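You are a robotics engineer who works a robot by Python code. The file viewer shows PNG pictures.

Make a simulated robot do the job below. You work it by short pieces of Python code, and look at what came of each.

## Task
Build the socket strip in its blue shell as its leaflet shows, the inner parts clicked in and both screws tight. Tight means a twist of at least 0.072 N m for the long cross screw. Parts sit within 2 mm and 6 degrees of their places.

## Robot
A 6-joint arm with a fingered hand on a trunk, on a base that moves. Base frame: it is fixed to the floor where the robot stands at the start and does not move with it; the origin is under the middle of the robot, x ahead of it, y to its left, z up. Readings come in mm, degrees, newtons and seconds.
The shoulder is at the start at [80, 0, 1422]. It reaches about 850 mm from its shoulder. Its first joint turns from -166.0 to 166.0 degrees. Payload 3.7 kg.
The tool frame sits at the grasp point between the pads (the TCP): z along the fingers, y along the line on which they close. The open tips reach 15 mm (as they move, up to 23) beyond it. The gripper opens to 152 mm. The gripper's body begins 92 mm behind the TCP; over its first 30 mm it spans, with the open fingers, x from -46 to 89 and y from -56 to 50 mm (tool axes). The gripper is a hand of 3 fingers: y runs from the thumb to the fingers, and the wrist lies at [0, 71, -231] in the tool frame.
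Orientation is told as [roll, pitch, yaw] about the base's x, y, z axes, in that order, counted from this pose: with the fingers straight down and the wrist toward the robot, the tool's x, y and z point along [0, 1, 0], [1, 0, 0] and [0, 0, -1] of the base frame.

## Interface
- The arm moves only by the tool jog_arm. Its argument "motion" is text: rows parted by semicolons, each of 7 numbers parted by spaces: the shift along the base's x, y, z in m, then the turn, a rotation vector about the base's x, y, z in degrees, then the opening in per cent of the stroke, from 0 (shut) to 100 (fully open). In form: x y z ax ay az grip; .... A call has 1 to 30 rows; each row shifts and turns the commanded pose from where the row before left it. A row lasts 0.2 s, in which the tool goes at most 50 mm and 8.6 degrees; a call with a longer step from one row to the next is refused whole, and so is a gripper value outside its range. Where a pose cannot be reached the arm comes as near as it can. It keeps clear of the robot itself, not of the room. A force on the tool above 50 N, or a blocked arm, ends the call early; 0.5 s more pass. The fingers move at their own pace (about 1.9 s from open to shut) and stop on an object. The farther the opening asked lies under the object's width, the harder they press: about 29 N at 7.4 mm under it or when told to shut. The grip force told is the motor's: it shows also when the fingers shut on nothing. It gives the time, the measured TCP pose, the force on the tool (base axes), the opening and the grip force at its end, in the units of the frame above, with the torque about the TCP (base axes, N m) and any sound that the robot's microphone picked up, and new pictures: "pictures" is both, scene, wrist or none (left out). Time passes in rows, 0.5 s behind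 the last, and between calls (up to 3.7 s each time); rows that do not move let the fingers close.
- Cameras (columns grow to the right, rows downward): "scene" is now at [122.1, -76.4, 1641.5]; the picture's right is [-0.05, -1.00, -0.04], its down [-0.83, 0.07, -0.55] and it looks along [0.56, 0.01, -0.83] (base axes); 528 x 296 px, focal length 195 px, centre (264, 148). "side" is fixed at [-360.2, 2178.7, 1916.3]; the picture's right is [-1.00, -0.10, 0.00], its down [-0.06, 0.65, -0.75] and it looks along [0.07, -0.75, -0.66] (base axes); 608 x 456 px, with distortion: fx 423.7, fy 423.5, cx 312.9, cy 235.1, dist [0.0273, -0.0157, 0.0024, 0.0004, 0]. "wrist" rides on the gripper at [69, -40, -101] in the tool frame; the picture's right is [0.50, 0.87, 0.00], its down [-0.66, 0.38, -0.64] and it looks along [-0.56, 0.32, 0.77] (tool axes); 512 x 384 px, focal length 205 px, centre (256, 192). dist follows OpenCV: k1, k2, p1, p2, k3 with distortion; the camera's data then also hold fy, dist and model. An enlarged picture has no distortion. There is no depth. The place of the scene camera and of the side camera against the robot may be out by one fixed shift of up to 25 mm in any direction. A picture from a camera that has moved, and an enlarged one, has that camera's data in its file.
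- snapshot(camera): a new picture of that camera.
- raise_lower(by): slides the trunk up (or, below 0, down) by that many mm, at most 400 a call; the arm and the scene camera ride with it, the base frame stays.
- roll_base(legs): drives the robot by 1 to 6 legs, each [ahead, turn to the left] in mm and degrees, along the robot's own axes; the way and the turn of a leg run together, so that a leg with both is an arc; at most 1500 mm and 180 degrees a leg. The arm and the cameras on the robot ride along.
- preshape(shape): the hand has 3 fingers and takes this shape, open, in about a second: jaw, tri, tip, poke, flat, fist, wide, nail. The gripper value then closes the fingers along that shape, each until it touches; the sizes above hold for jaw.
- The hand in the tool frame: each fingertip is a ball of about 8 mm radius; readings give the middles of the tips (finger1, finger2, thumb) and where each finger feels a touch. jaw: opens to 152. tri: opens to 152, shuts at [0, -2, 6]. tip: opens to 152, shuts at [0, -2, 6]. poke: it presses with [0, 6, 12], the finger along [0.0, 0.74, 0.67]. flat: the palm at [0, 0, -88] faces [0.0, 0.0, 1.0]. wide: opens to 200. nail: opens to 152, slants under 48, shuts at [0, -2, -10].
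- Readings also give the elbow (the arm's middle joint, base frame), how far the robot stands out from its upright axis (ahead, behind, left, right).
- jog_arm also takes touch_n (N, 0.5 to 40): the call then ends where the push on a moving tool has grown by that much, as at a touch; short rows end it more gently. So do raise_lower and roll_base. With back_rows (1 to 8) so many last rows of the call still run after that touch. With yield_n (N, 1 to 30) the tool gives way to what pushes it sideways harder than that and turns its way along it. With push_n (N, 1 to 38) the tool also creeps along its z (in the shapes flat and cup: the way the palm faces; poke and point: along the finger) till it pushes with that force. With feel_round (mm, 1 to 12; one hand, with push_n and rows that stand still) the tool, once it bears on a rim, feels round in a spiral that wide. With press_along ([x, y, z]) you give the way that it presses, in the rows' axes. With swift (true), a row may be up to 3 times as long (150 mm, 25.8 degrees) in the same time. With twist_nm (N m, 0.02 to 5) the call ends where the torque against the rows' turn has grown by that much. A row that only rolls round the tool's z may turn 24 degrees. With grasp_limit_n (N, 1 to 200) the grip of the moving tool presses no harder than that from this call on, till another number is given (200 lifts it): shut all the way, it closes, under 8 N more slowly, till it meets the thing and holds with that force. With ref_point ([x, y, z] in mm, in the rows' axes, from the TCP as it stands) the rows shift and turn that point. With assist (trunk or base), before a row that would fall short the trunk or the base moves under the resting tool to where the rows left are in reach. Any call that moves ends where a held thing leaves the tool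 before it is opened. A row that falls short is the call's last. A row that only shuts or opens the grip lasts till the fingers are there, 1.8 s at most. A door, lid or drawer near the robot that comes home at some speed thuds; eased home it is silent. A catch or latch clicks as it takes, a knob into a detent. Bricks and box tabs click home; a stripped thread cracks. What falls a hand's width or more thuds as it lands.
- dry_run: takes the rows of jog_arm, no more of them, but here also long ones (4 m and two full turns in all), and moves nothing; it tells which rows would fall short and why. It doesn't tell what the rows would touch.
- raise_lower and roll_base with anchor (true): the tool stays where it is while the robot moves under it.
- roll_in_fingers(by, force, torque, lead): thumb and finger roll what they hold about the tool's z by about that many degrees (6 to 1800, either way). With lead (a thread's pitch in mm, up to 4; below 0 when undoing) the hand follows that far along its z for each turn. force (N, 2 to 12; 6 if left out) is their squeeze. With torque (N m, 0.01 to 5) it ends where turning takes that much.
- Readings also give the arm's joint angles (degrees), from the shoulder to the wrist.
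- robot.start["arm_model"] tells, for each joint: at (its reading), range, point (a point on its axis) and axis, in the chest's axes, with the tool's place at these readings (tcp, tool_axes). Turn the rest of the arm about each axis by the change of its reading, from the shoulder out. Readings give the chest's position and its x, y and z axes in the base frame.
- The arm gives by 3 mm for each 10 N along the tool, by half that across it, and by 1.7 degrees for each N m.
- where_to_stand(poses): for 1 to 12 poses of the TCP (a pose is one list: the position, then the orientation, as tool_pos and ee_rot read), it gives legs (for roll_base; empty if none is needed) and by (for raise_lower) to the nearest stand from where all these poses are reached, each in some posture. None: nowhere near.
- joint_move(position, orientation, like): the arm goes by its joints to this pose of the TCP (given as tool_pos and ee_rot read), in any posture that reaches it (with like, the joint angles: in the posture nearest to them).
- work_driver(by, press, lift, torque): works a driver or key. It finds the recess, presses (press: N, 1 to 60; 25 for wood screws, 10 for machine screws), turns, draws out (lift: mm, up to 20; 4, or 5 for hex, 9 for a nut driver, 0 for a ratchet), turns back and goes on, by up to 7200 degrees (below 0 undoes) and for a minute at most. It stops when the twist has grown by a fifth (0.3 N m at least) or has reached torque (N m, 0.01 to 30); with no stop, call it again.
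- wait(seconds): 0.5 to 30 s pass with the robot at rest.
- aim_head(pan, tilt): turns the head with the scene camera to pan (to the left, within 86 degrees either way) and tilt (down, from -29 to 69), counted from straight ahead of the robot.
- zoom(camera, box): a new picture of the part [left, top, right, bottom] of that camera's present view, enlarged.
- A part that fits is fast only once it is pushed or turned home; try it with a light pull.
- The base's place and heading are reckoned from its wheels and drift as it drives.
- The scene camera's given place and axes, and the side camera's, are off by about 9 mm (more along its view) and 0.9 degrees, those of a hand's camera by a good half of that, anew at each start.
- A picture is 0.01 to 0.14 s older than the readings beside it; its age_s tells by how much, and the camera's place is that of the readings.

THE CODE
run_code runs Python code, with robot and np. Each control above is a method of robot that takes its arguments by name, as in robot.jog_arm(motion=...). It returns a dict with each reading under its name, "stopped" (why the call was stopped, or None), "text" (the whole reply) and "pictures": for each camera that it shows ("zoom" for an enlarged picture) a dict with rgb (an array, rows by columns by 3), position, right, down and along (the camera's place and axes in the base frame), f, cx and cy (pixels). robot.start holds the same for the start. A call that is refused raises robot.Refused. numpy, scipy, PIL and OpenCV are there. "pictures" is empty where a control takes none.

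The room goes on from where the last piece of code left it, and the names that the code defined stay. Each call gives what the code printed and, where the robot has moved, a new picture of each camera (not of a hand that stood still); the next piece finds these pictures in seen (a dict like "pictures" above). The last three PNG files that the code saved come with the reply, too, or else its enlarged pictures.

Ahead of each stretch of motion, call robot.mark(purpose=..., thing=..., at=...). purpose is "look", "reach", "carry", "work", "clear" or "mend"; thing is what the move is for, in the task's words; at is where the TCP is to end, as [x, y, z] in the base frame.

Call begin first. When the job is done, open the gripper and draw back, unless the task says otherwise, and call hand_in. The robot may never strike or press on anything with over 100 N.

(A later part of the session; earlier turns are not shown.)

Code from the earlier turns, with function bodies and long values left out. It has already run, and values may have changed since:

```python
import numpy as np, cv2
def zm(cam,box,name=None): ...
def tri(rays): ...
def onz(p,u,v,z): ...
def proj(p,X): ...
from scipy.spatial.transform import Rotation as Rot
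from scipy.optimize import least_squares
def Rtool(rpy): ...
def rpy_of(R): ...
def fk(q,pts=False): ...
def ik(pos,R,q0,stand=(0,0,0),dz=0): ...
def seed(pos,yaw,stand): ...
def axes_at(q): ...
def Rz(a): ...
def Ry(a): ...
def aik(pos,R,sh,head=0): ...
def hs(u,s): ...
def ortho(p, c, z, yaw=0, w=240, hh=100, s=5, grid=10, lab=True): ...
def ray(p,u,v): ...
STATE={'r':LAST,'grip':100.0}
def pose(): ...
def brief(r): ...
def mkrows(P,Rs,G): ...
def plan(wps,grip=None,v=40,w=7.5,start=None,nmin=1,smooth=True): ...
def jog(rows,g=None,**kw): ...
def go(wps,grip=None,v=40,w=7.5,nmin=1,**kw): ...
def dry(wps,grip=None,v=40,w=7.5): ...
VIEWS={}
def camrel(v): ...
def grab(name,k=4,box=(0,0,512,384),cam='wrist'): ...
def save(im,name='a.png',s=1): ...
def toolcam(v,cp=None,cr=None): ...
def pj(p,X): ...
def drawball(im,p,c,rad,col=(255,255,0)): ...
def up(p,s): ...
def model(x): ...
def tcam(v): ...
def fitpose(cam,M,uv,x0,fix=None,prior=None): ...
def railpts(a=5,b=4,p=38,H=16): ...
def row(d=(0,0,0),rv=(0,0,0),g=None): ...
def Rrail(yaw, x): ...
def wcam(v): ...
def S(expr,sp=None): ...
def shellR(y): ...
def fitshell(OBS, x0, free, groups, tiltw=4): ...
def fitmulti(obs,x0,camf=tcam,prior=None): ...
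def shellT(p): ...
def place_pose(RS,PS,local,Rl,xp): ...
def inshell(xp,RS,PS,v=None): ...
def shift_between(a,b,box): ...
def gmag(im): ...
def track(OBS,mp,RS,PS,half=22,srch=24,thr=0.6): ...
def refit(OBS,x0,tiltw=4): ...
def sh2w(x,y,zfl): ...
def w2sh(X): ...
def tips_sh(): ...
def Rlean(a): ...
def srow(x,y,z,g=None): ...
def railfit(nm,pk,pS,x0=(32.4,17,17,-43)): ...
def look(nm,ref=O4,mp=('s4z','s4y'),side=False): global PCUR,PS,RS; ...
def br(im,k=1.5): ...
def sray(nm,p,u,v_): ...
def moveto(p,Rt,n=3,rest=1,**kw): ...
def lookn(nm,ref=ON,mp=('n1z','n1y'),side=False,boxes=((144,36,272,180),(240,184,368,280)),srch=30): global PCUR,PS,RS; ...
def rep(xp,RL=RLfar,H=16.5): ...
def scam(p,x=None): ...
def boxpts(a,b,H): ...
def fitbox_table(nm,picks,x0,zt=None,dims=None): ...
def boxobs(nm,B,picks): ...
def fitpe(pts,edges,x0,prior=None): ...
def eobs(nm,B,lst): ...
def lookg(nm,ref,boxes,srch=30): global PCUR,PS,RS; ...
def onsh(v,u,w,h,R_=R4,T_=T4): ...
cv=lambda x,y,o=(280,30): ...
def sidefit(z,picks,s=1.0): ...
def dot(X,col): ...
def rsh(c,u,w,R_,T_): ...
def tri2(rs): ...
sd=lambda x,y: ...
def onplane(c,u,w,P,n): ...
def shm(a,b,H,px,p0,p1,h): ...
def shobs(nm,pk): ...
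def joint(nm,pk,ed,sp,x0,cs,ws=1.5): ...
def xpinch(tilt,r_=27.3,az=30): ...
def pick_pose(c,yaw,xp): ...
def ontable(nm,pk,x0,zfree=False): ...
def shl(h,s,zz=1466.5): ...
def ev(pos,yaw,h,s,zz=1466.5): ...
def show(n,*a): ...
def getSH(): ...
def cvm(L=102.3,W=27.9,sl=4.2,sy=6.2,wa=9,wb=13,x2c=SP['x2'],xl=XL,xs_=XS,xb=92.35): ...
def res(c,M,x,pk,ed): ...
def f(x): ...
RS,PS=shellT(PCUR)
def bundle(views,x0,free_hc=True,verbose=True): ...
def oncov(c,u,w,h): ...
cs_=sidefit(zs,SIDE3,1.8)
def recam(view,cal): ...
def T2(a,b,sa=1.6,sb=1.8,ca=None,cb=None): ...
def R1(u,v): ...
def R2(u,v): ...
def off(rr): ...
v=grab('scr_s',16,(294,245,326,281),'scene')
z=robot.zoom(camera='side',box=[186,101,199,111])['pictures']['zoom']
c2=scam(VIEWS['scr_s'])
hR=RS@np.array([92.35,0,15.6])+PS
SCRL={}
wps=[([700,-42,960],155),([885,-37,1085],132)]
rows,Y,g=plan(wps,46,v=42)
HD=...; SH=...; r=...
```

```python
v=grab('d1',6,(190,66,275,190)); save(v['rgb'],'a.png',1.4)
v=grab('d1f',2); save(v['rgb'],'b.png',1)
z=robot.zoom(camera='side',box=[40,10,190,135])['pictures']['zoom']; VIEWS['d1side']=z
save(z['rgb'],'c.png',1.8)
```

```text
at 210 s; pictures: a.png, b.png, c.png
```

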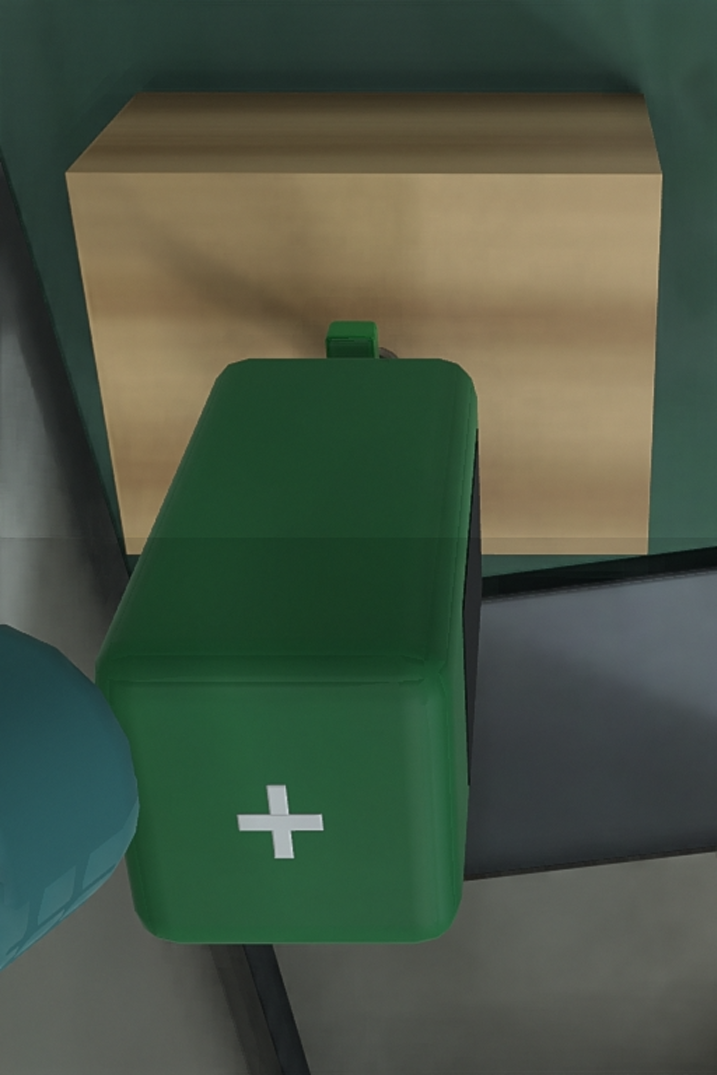

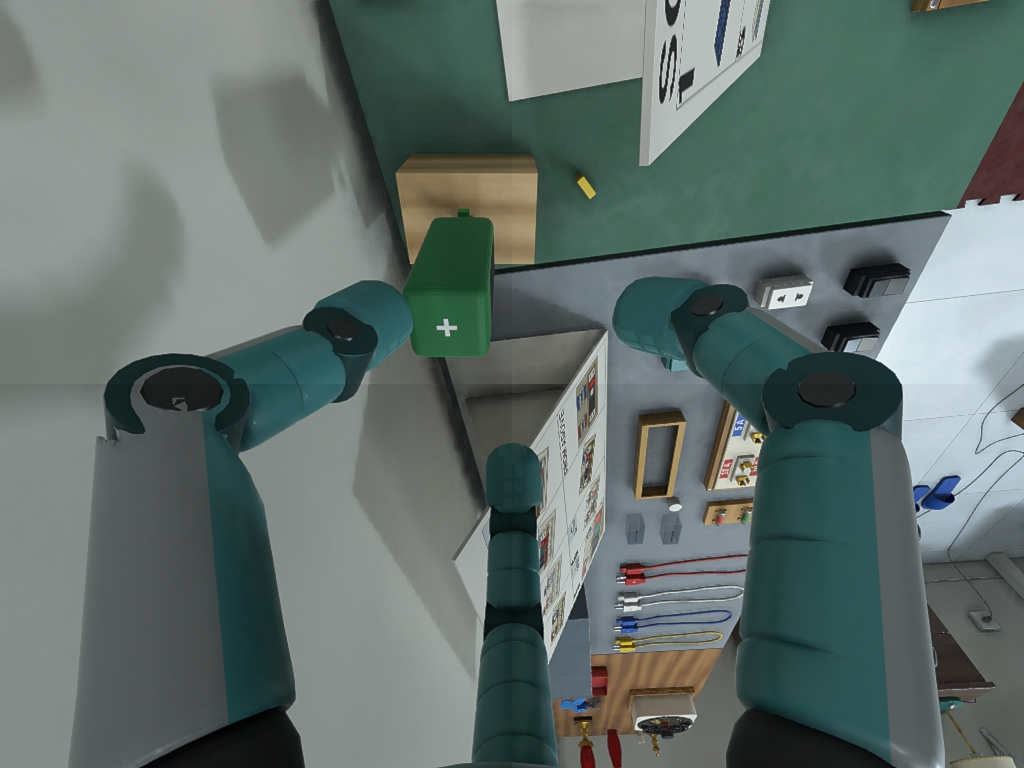

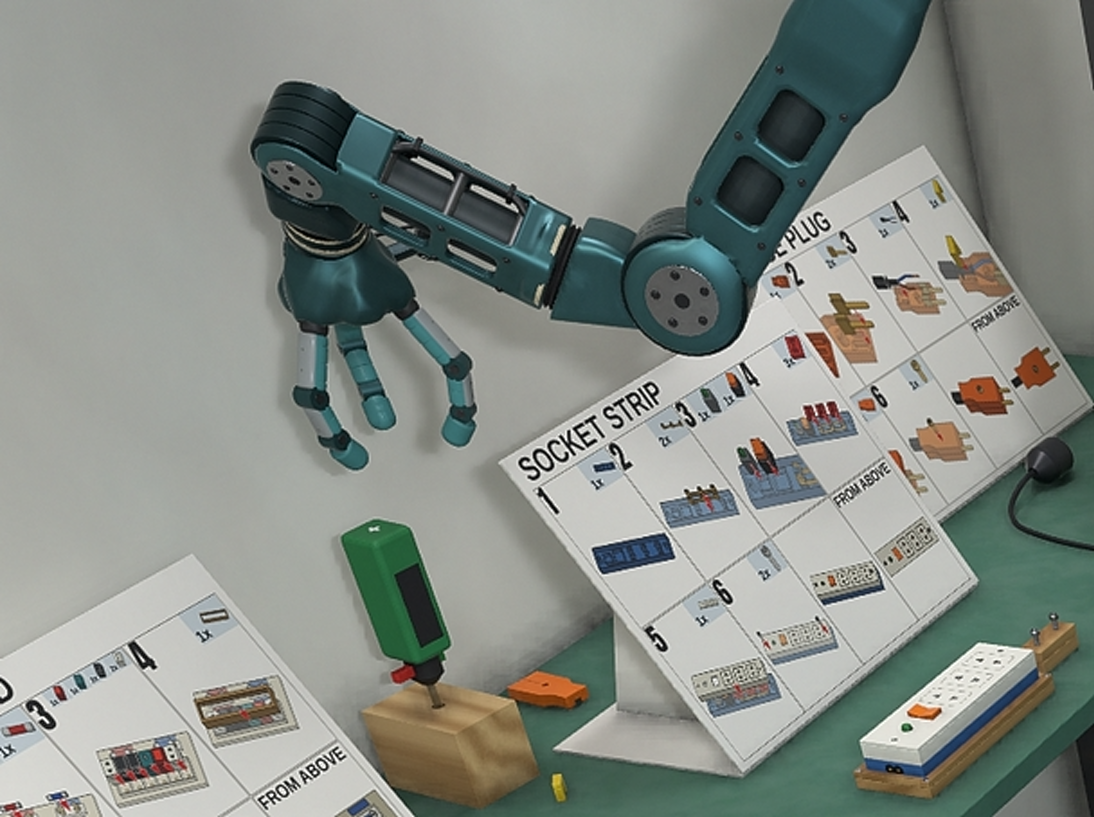

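```python
c=wcam(VIEWS['d1']); U=lambda u,v,s=1.4:((u+.5)/s-.5,(v+.5)/s-.5)
top=onz(c,*U(280,822),1007.0);print('top',top.round(1))
B=[onz(c,*U(*uv),852) for uv in ((66,172),(662,173),(648,554),(124,554))];print(np.round(B,1),np.mean(B,0).round(1))
print('sizes',np.linalg.norm(B[0]-B[1]),np.linalg.norm(B[1]-B[2]),'yaw',np.degrees(np.arctan2(*(B[0]-B[1])[1::-1])))
print('bottom',onz(c,*U(135,93),782).round(1),onz(c,*U(644,96),782).round(1))
a,b=onz(c,*U(180,942),1005),onz(c,*U(410,942),1005);print('body yaw',np.degrees(np.arctan2(*(a-b)[1::-1])),((a+b)/2-top).round(1))
cf=wcam(VIEWS['d1f'])
print('leaflet TL',onz(cf,640,165,1044).round(0),onz(cf,643,10,1044).round(0))
print('table edge',onz(cf,332,5,782).round(0),onz(cf,398,230,782).round(0))
print('swb TR',onz(cf,455,560,1044).round(0))
```

```text
top [1035.6   75.6 1007. ]
[[1073.8   25.   852. ]
 [ 974.5   57.5  852. ]
 [ 996.1  124.1  852. ]
 [1096.4   91.3  852. ]] [1035.2   74.5  852. ]
sizes 104.50317334840095 70.02363841739175 yaw -18.15210009477166
bottom [1074.7   25.5  782. ] [974.8  58.6 782. ]
body yaw -18.20834666505652 [ 6.2 18.1 -2. ]
leaflet TL [ 942.   21. 1044.] [ 937.  -15. 1044.]
table edge [1086.  -78.  782.] [1117.   81.  782.]
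swb TR [1093.  230. 1044.]
at 210 s; pictures: none, as the robot has not moved
```

```python
GD=np.array([1034.1,71.2,931.0])
wps=[([GD[0],GD[1],1038],131.8),([GD[0],GD[1],975],131.8)]
rows,Y,g=plan(wps,46,v=28)
print(Y.round(0))
rows2,_,_=plan(wps+[(GD,131.8)],46,v=28)
t=robot.dry_run(motion='; '.join(rows2))['text'];print(t)
if 'every row is in reach' in t:
    r=jog(rows)
    v=grab('d2',2); save(v['rgb'],'a.png',1)
    z=robot.zoom(camera='side',box=[50,55,140,135])['pictures']['zoom']
    save(z['rgb'],'c.png',1.8)
```

```text
[[ 996.   60. 1086.    0.   -0.  132.]
 [1004.   62. 1077.    0.   -0.  132.]
 [1019.   67. 1057.    0.   -0.  132.]
 [1030.   70. 1036.    0.   -0.  132.]
 [1034.   71. 1013.    0.    0.  132.]
 [1034.   71.  988.    0.    0.  132.]
 [1034.   71.  975.    0.    0.  132.]]
every row is in reach
fingertips at the last pose, as now bent (base frame): [[994.0, 65.0, 923.0], [1049.0, 114.0, 923.0], [1065.0, 41.0, 923.0]]
time_s: 211.9
tool_pos: [1035.8, 72.7, 973.1]
ee_rot: [0.2, -0.1, 132.1]
force: [0.0, 0.1, 0.1]
ft_torque: [0.0, -0.03, 0.01]
grip_width: 69.9
grip_force: 0.1
fingertips: [[38.0, 21.7, 5.4], [-37.4, 21.0, 6.0], [-0.1, -43.2, 6.0]]
joint angles: [25.2, 37.5, 0.0, 57.7, -36.1, -77.8, -114.1]
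joints allow a turn about the tool's z of: [40.0, -50.0]
at 212 s; pictures: scene, wrist, side, a.png, c.png
```

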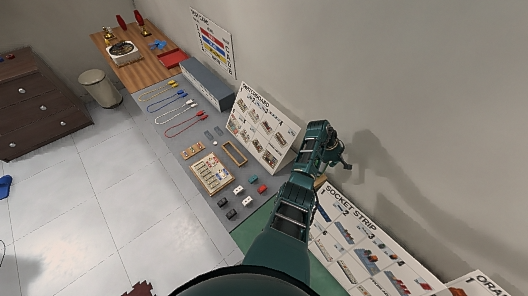

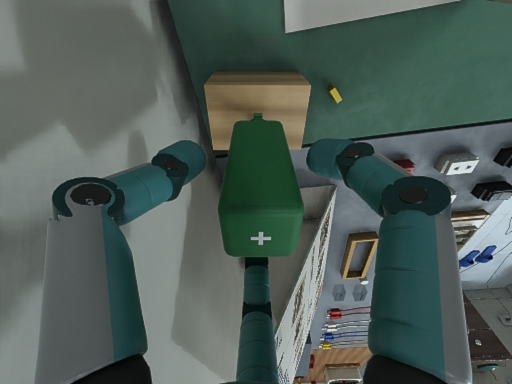

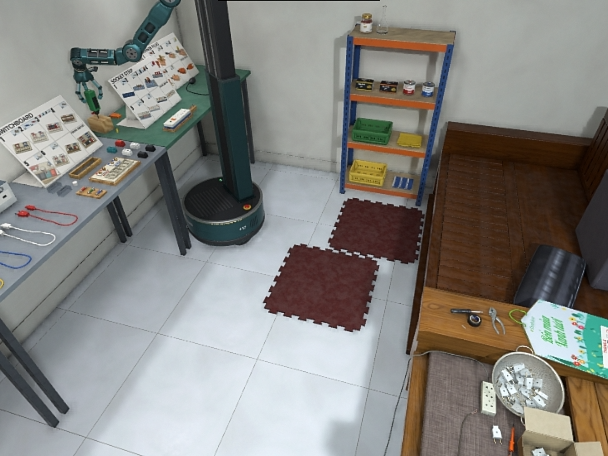

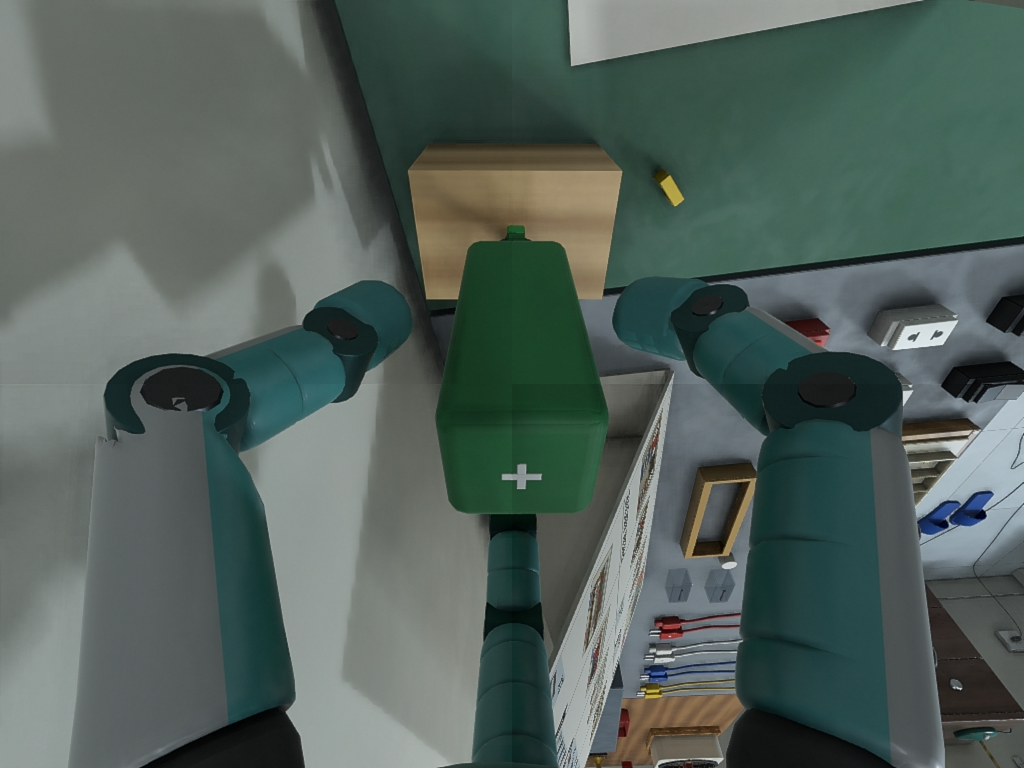

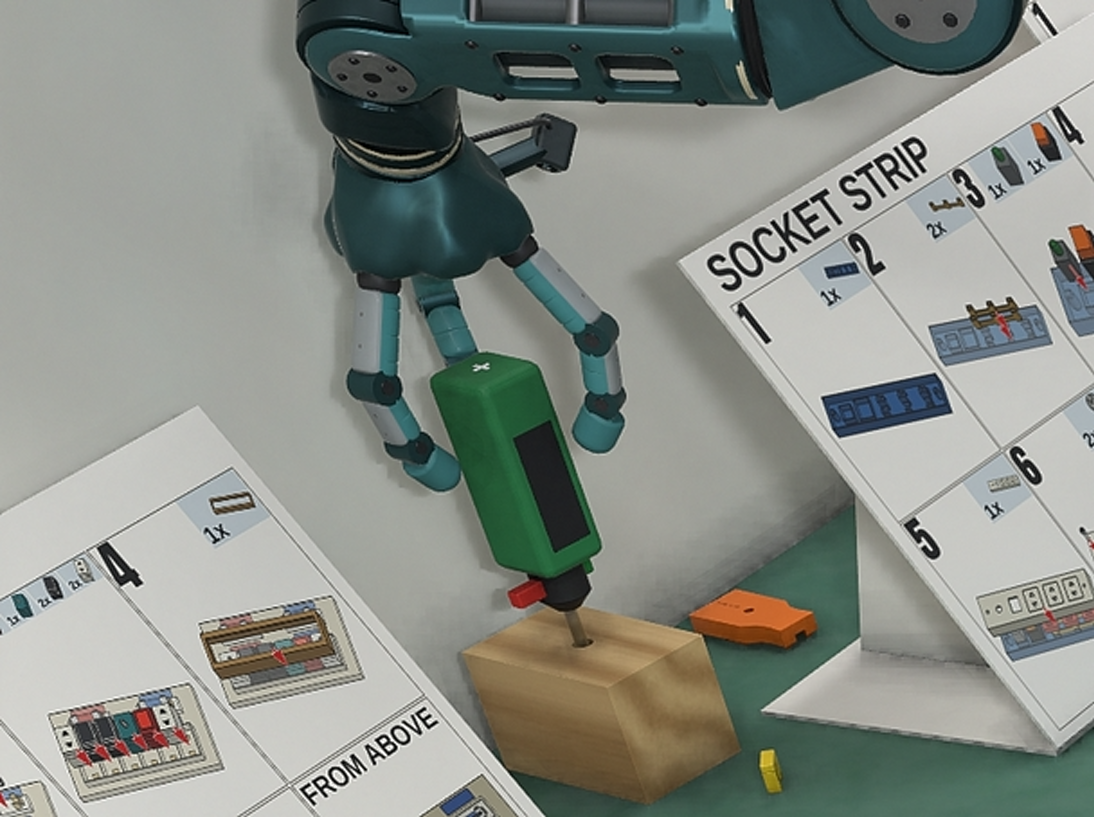

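```python
c=wcam(VIEWS['d2']);tp,tR=pose()
X,e=tri([ray(wcam(VIEWS['d1']),*U(280,822)),ray(c,521.5,477)]);print('top tri',X.round(1),e)
# depth from the body's width (42) at the top and from the block's size
for z in (1004,1007,1010):
    t=onz(c,521.5,477,z);print(z,t.round(1),(tR.T@(t-tp)).round(1))
for z in (849,852):
    B=[onz(c,*uv,z) for uv in ((409,168),(622,171),(603,298),(426,299))];print(z,np.mean(B,0).round(1),np.linalg.norm(B[0]-B[1]).round(1),np.linalg.norm(B[1]-B[2]).round(1),np.degrees(np.arctan2(*(B[0]-B[1])[1::-1])).round(1))
def offc(c,uv,ax):
    o,d=ray(c,*uv);n=np.array([-d[1],d[0]]);n/=np.linalg.norm(n);return round(float((o[:2]-ax[:2])@n),2)
for z in (1004,1007,1010):
    t=onz(c,521.5,477,z);print(z,[offc(c,uv,t) for uv in ((437,412),(608,414),(468,250),(565,250))])
```

```text
top tri [1035.2   76.4 1005.3] [0.9, 0.9]
1004 [1034.7   77.6 1004. ] [ -2.4   4.4 -30.9]
1007 [1033.6   73.8 1007. ] [  1.    2.3 -33.9]
1010 [1032.5   70.  1010. ] [  4.4   0.2 -36.9]
849 [1033.8   74.1  849. ] 104.4 69.3 -18.7
852 [1033.4   73.   852. ] 103.0 68.4 -18.7
1004 [-24.57, 25.46, -24.89, 25.48]
1007 [-23.46, 24.31, -23.76, 24.33]
1010 [-22.34, 23.16, -22.64, 23.18]
at 212 s; pictures: none, as the robot has not moved
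```

```python
r=jog([row((-1.5,-0.8,-16),g=46),row((-1.3,-0.7,-18),g=46),row((-0.3,-0.1,-10),g=46),row(g=46),row(g=0),row(g=0),row(g=0)],grasp_limit_n=200)
v=grab('d3',2); save(v['rgb'],'a.png',1)
z=robot.zoom(camera='side',box=[62,70,128,132])['pictures']['zoom']
save(z['rgb'],'c.png',1.8)
```

```text
time_s: 215.3
tool_pos: [1033.6, 72.9, 928.9]
ee_rot: [0.3, -0.1, 132.1]
force: [-1.0, -0.3, -0.7]
mean force: [0.23, -0.39, 0.04]
ft_torque: [-0.02, 0.02, 0.02]
grip_width: 44.6
grip_force: 29.1
fingertips: [[25.7, 15.9, 6.4], [-21.7, 13.0, 5.5], [-0.6, -30.5, 5.3]]
touch: [[23.3, 10.2, 5.8], [-18.0, 10.2, 4.7], [1.1, -26.8, 4.9]]
joint angles: [25.1, 37.9, 0.0, 47.1, -38.0, -69.7, -107.7]
joints allow a turn about the tool's z of: [20.0, -50.0]
at 215 s; pictures: scene, wrist, side, a.png, c.png
```

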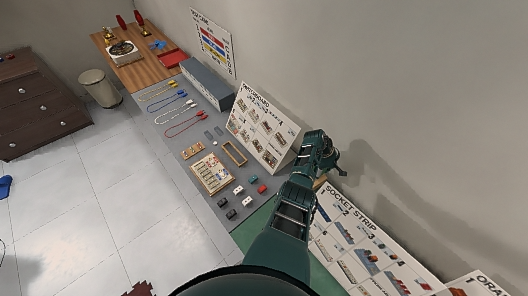

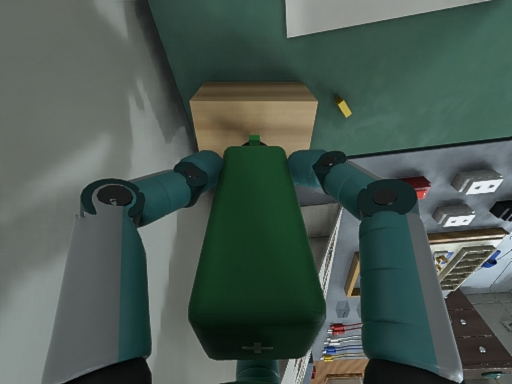

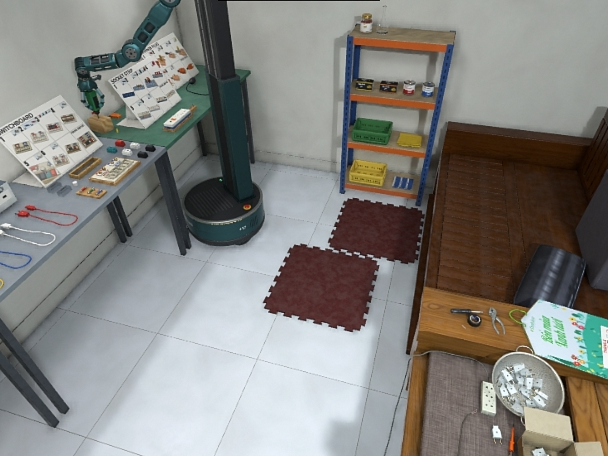

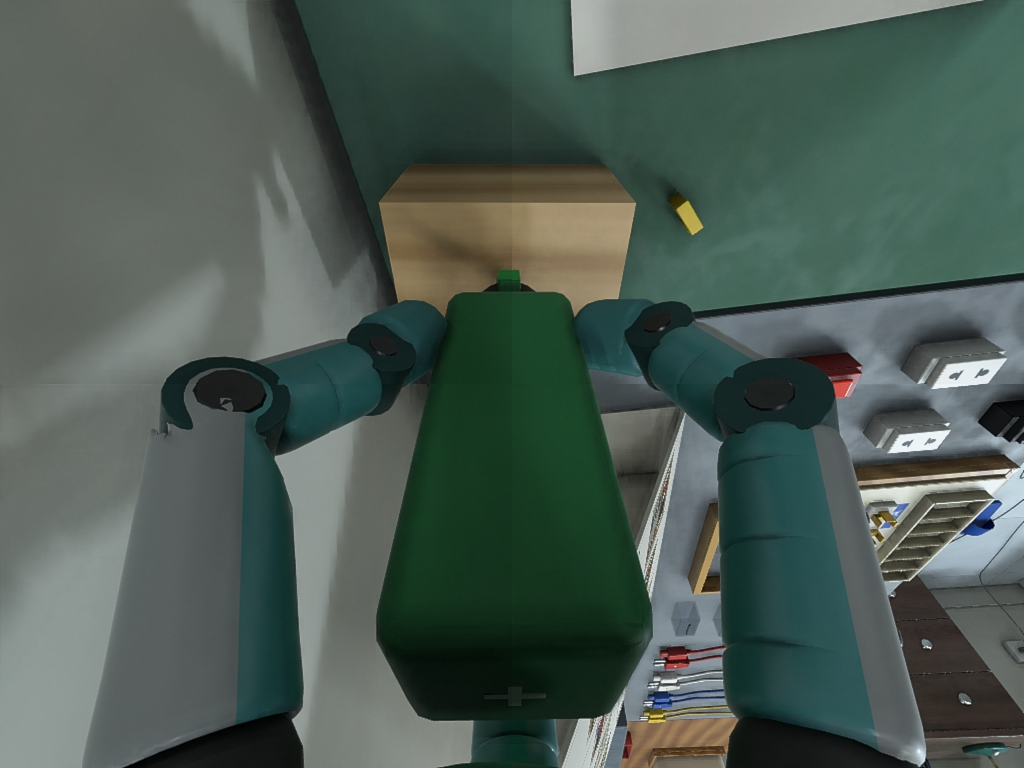

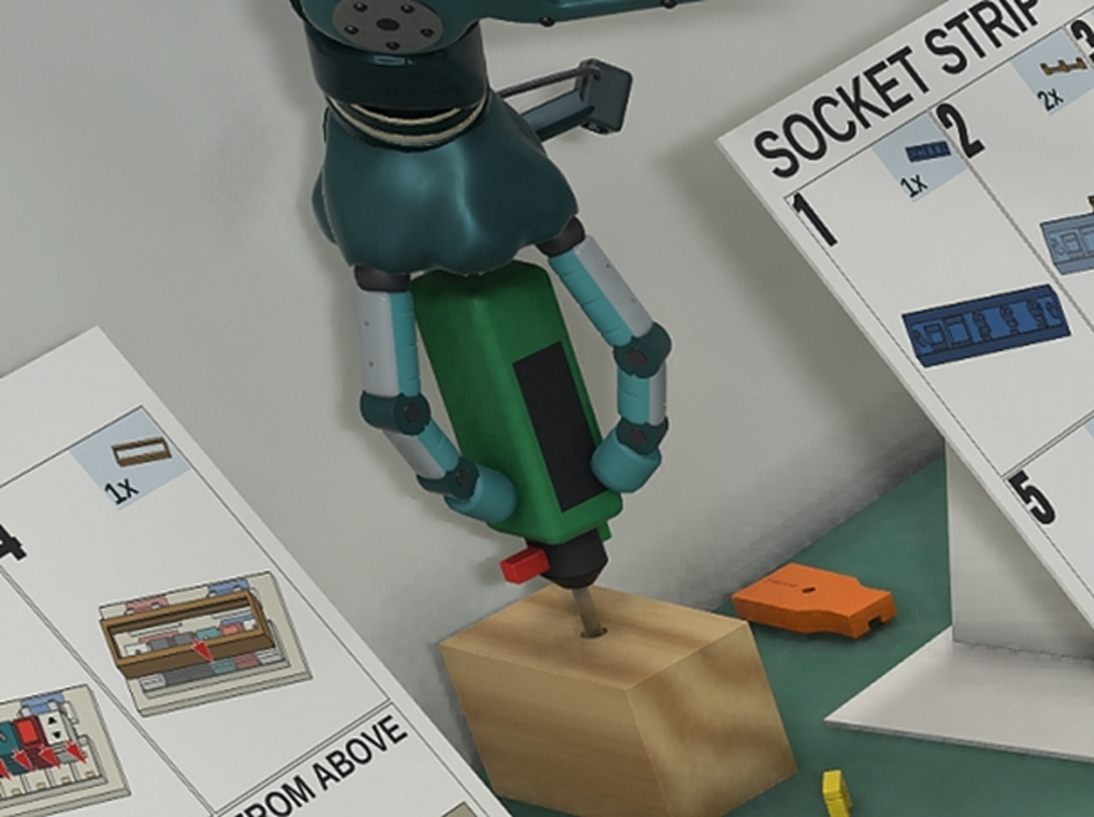

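```python
v=grab('d3z',4,(128,48,384,240)); save(v['rgb'],'b.png',1)
PUT=dict(pose=pose(),SH=SH.copy(),HD=HD)
robot.mark(purpose='carry',thing='electric driver',at=[1033,72,1010])
r=jog([row((0,0,6),g=0),row((0,0,12),g=0)]+[row((0,0,16),g=0)]*3+[row((0,0,12),g=0)])
v=grab('d4',4,(128,48,384,240)); save(v['rgb'],'a.png',1)
z=robot.zoom(camera='side',box=[60,62,130,132])['pictures']['zoom']; VIEWS['d4side']=z
save(z['rgb'],'c.png',1.8)
```

```text
time_s: 217.5
tool_pos: [1033.6, 71.6, 1007.1]
ee_rot: [0.2, -0.1, 132.1]
force: [0.0, 0.4, -2.9]
ft_torque: [0.03, -0.01, 0.01]
grip_width: 44.6
grip_force: 28.8
fingertips: [[25.7, 15.9, 6.4], [-21.7, 13.0, 5.5], [-0.6, -30.5, 5.3]]
touch: [[23.7, 9.4, 6.8], [-18.0, 10.0, 5.1], [2.2, -26.9, 4.5]]
joint angles: [25.2, 36.6, 0.0, 66.6, -35.4, -84.3, -118.9]
joints allow a turn about the tool's z of: [50.0, -50.0]
at 218 s; pictures: scene, wrist, side, b.png, a.png, c.png
```

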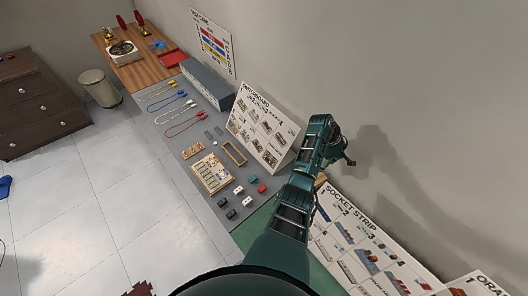

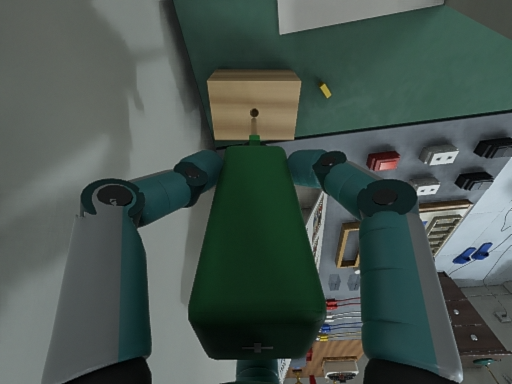

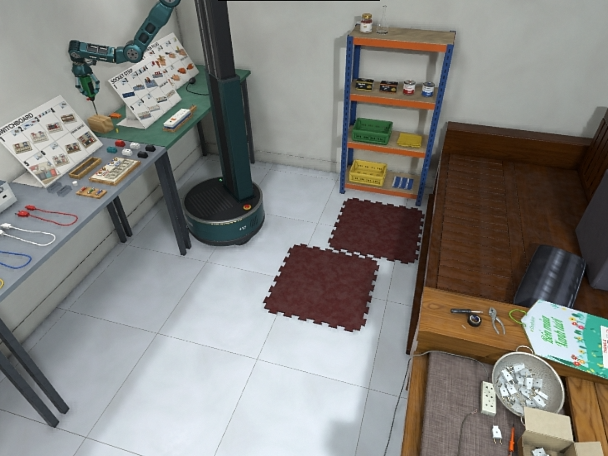

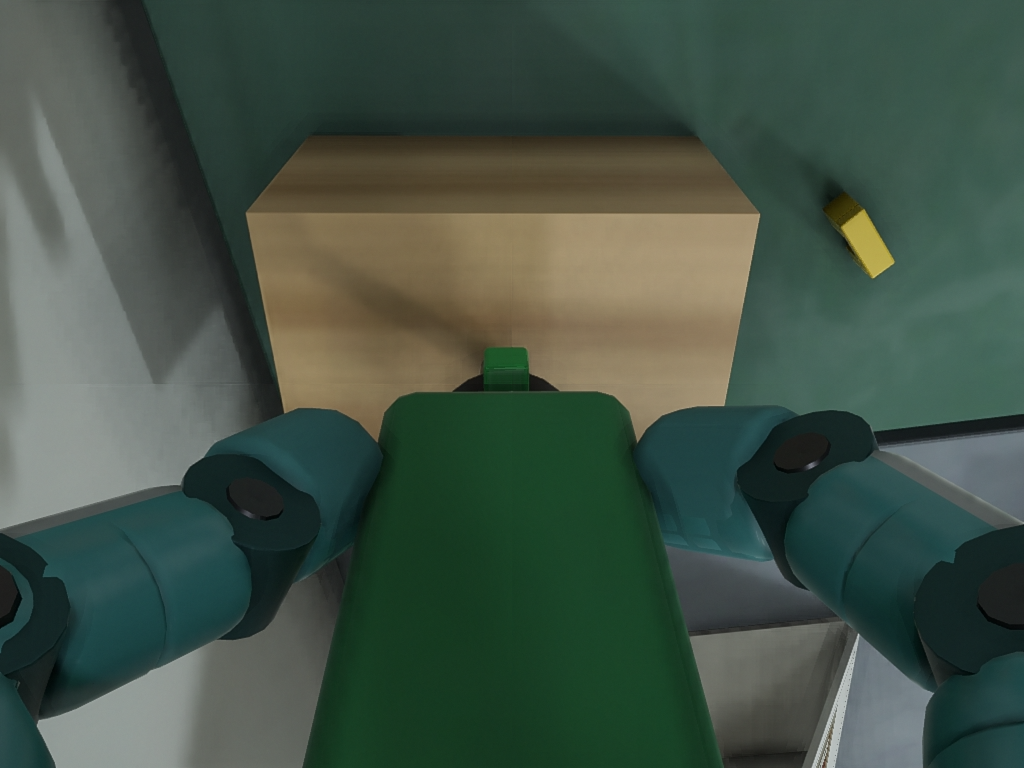

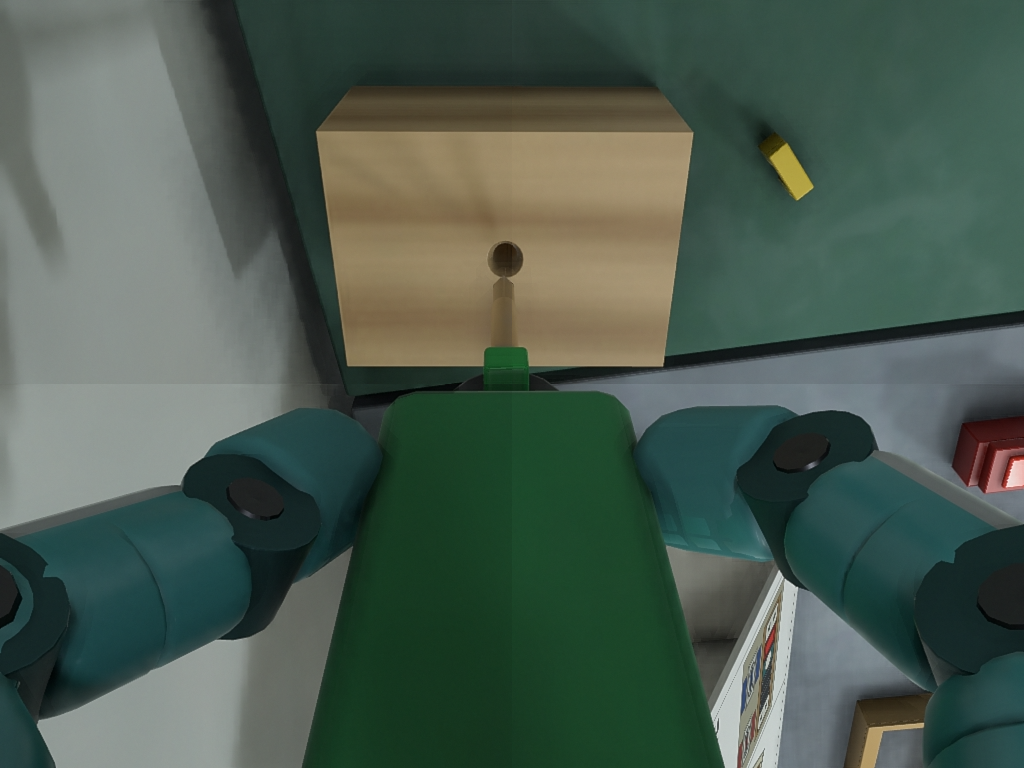

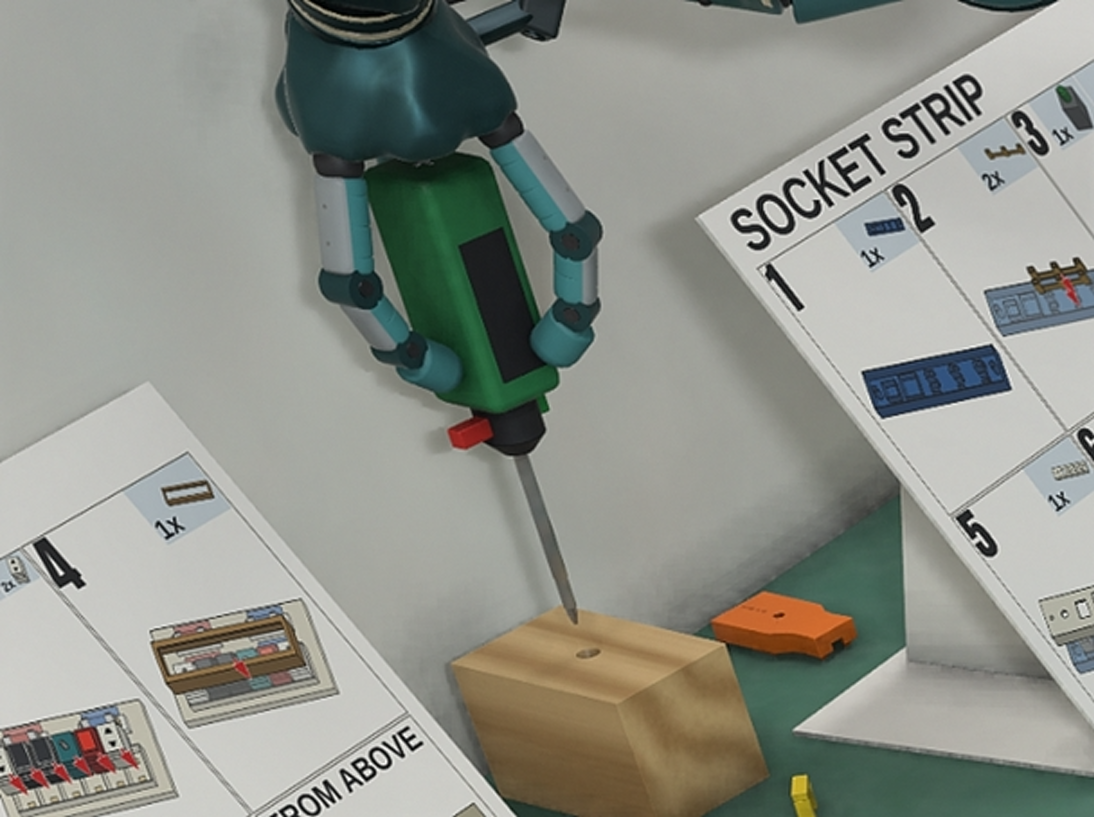

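```python
v=grab('d4t',12,(233,104,275,136)); save(v['rgb'],'a.png',2)
z=robot.zoom(camera='side',box=[80,96,120,134])['pictures']['zoom']; VIEWS['d4side2']=z
save(z['rgb'],'c.png',1.8)
```

```text
at 218 s; pictures: a.png, c.png
```

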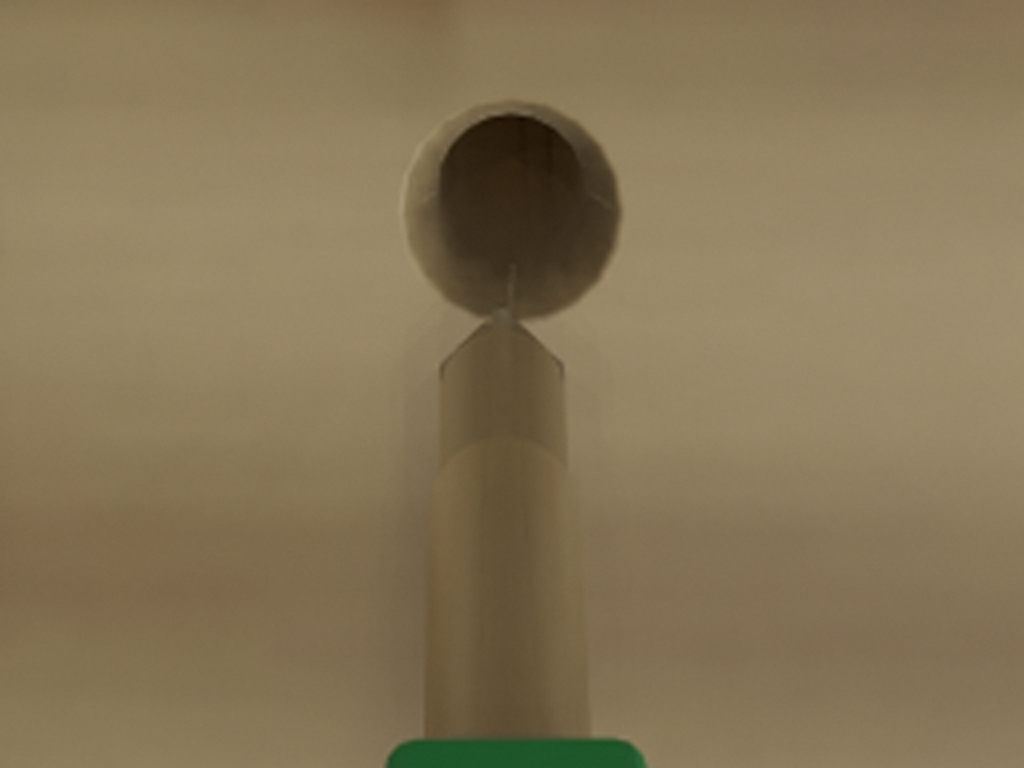

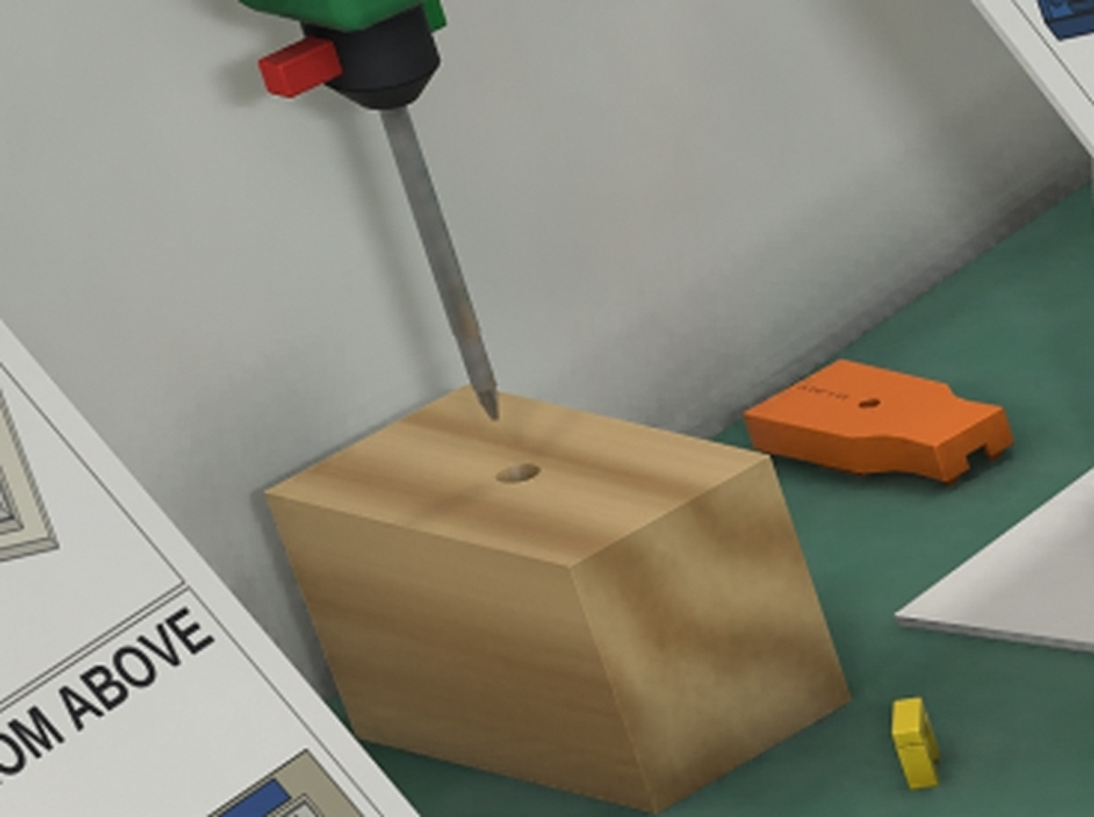

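```python
c=wcam(VIEWS['d4']);tp,tR=pose()
def blk(x,k):
    M={'fr':(1,-1,0),'nr':(-1,-1,0),'nl':(-1,1,0),'fl':(1,1,0),'bfr':(1,-1,-1),'bnr':(-1,-1,-1),'bnl':(-1,1,-1),'bfl':(1,1,-1),'c':(0,0,0)}[k]
    return Rot.from_rotvec(x[3:6],degrees=True).as_matrix()@(np.array(M)*[x[6],35,x[7]])+x[:3]
pkw={'fr':(317,131),'nr':(693,132),'nl':(664,366),'fl':(347,366),'bfr':(352,86),'bnr':(657,87)}
pks={'fl':(264,492),'nl':(571,568),'nr':(769,456),'bnl':(655,812),'bnr':(851,698),'c':(518,473)}
ct=wcam(VIEWS['d4t']); cs2=recam(VIEWS['d4side2'],cs_)
def sc_(x):
    d=dict(cs2);d['position']=cs2['position']+x[8:11];return d
def f(x):
    e=[]
    for k,uv in pkw.items(): e+=list(pj(c,blk(x,k))-uv)
    e+=list((pj(ct,blk(x,'c'))-U(512,209,2))/3)
    for k,uv in pks.items(): e+=list(pj(sc_(x),blk(x,k))-U(*uv,1.8))
    return np.r_[e,x[8:11]/5,x[3:5]*1.0]
s=least_squares(f,[1034,74,850,0,0,-18,52,70,0,0,0]);xb=s.x;print(xb.round(2),s.fun.round(1))
X,e=tri([ray(ct,*U(502,316,2)),ray(sc_(xb),*U(496,420,1.8))]);print('tip',X.round(2),e,'tool',(tR.T@(X-tp)).round(2))
TIP=tR.T@(X-tp)
# the top cross in the hand
cT=tcam(VIEWS['d3'])
for z in (-74,-75,-76,-77): 
    t=onz(cT,515,696,z);print(z,t.round(1),[offc(cT,uv,t) for uv in ((378,615),(651,615))])
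# shank axis from the side view
o,d=ray(sc_(xb),*U(394,112,1.8));t=((X[:2]-o[:2])@d[:2])/(d[:2]@d[:2]);print('shank top',(o+t*d-X).round(2))
print(tR[:,2])
```

```text
[1035.98   74.81  850.18    0.12   -0.41  -18.15   52.43   68.87    0.62    1.87   -0.56] [-0.3 -0.1  0.5 -0.1 -1.3 -0.2  0.8 -0.1 -0.6 -0.1  0.3 -0.1  0.6  0.7 -0.4  0.3 -0.6 -1.1  0.9  0.   0.2 -0.3 -0.1  0.4 -0.1  0.7  0.1  0.4 -0.1
  0.1 -0.4]
tip [1036.6    74.53  865.02] [0.1, 0.1] tool [ -4.69  -0.09 142.06]
-74 [-16.8  10.6 -74. ] [30.58, -30.43]
-75 [-12.9   8.3 -75. ] [29.25, -29.11]
-76 [ -9.1   6.  -76. ] [27.92, -27.78]
-77 [ -5.2   3.8 -77. ] [26.59, -26.46]
shank top [-1.44 -0.98 82.69]
[-0. -0. -1.]
at 218 s; pictures: none, as the robot has not moved
```

```python
AXD=np.array([-4.4,-1.0,220.3]);AXD/=np.linalg.norm(AXD)
def dpose(tip,yaw):
    """TCP pose that stands the bit upright with its tip at tip"""
    R=Rtool([0,0,yaw]);a=R@AXD;rv=np.cross(a,[0,0,-1.]);R=Rot.from_rotvec(rv).as_matrix()@R
    return np.array(tip,float)-R@TIP,R
T4={'s1':RS@np.array([152.2,-1.1,10])+PS,'s2':RS@np.array([188.3,-0.8,10])+PS,'hR':RS@np.array([92.35,0,17])+PS,'hL':RS@np.array([-92.35,0,17])+PS}
def mastc(q):
    rb=-(343*np.sin(np.radians(q[1]+5.0)));return max(95-rb*np.cos(np.radians(q[0])),abs(rb*np.sin(np.radians(q[0])))-115)
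for back in (0,50,100,150):
    sh=SH-back*np.array([np.cos(np.radians(HD)),np.sin(np.radians(HD)),0]);print('back',back,sh.round(0))
    for n,X in T4.items():
        out=[]
        for yaw in range(-60,240,15):
            ms=[]
            for dz in (0,50):
                p,R=dpose(X+[0,0,dz],yaw);q,m=aik(p,R,sh,HD);ms.append((m,mastc(q)))
            m=min(a for a,b in ms);mc=min(b for a,b in ms)
            if m>3 and mc>5: out.append('%d(%d,%d)'%(yaw,m,mc))
        print('  ',n,' '.join(out))
```

```text
back 0 [ 507.  -13. 1466.]
   s1 60(7,86) 75(6,87) 90(4,94) 105(3,106) 135(3,132) 150(4,138) 165(6,136) 180(6,128)
   s2 60(11,96) 75(9,99) 90(7,105) 135(7,127) 150(9,126) 165(11,119) 180(3,110)
   hR 
   hL 
back 50 [ 470.  -46. 1466.]
   s1 75(7,64) 90(5,61) 105(3,65) 165(4,118) 180(5,120) 195(5,116)
   s2 60(3,84) 75(10,82) 90(7,83) 105(6,90) 135(4,110) 150(6,117) 165(8,119) 180(10,115)
   hR 90(3,21) 210(3,105)
   hL 150(6,9)
back 100 [ 432.  -79. 1466.]
   s1 90(8,49) 105(6,43) 120(4,42) 135(3,50) 165(3,80) 180(5,93) 195(6,98) 210(4,99)
   s2 75(4,71) 90(9,66) 105(7,64) 120(6,69) 150(5,91) 165(6,100) 180(8,104) 195(9,104)
   hR 105(5,21) 120(3,9) 210(3,71) 225(4,78)
   hL 150(5,60) 165(11,43) 180(9,28) 195(7,18) 225(7,19)
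back 150 [ 394. -111. 1466.]
   s1 105(10,48) 120(8,39) 135(6,35) 180(6,62) 195(7,73) 210(9,81) 225(3,85)
   s2 90(6,66) 105(10,58) 120(8,53) 135(7,55) 165(7,73) 180(8,83) 195(10,89) 210(8,93)
   hR 120(8,36) 135(6,23) 150(5,15) 195(4,36) 210(5,50) 225(8,61)
   hL 150(6,110) 165(14,94) 180(17,79) 195(9,69) 225(6,67)
at 218 s; pictures: none, as the robot has not moved
```

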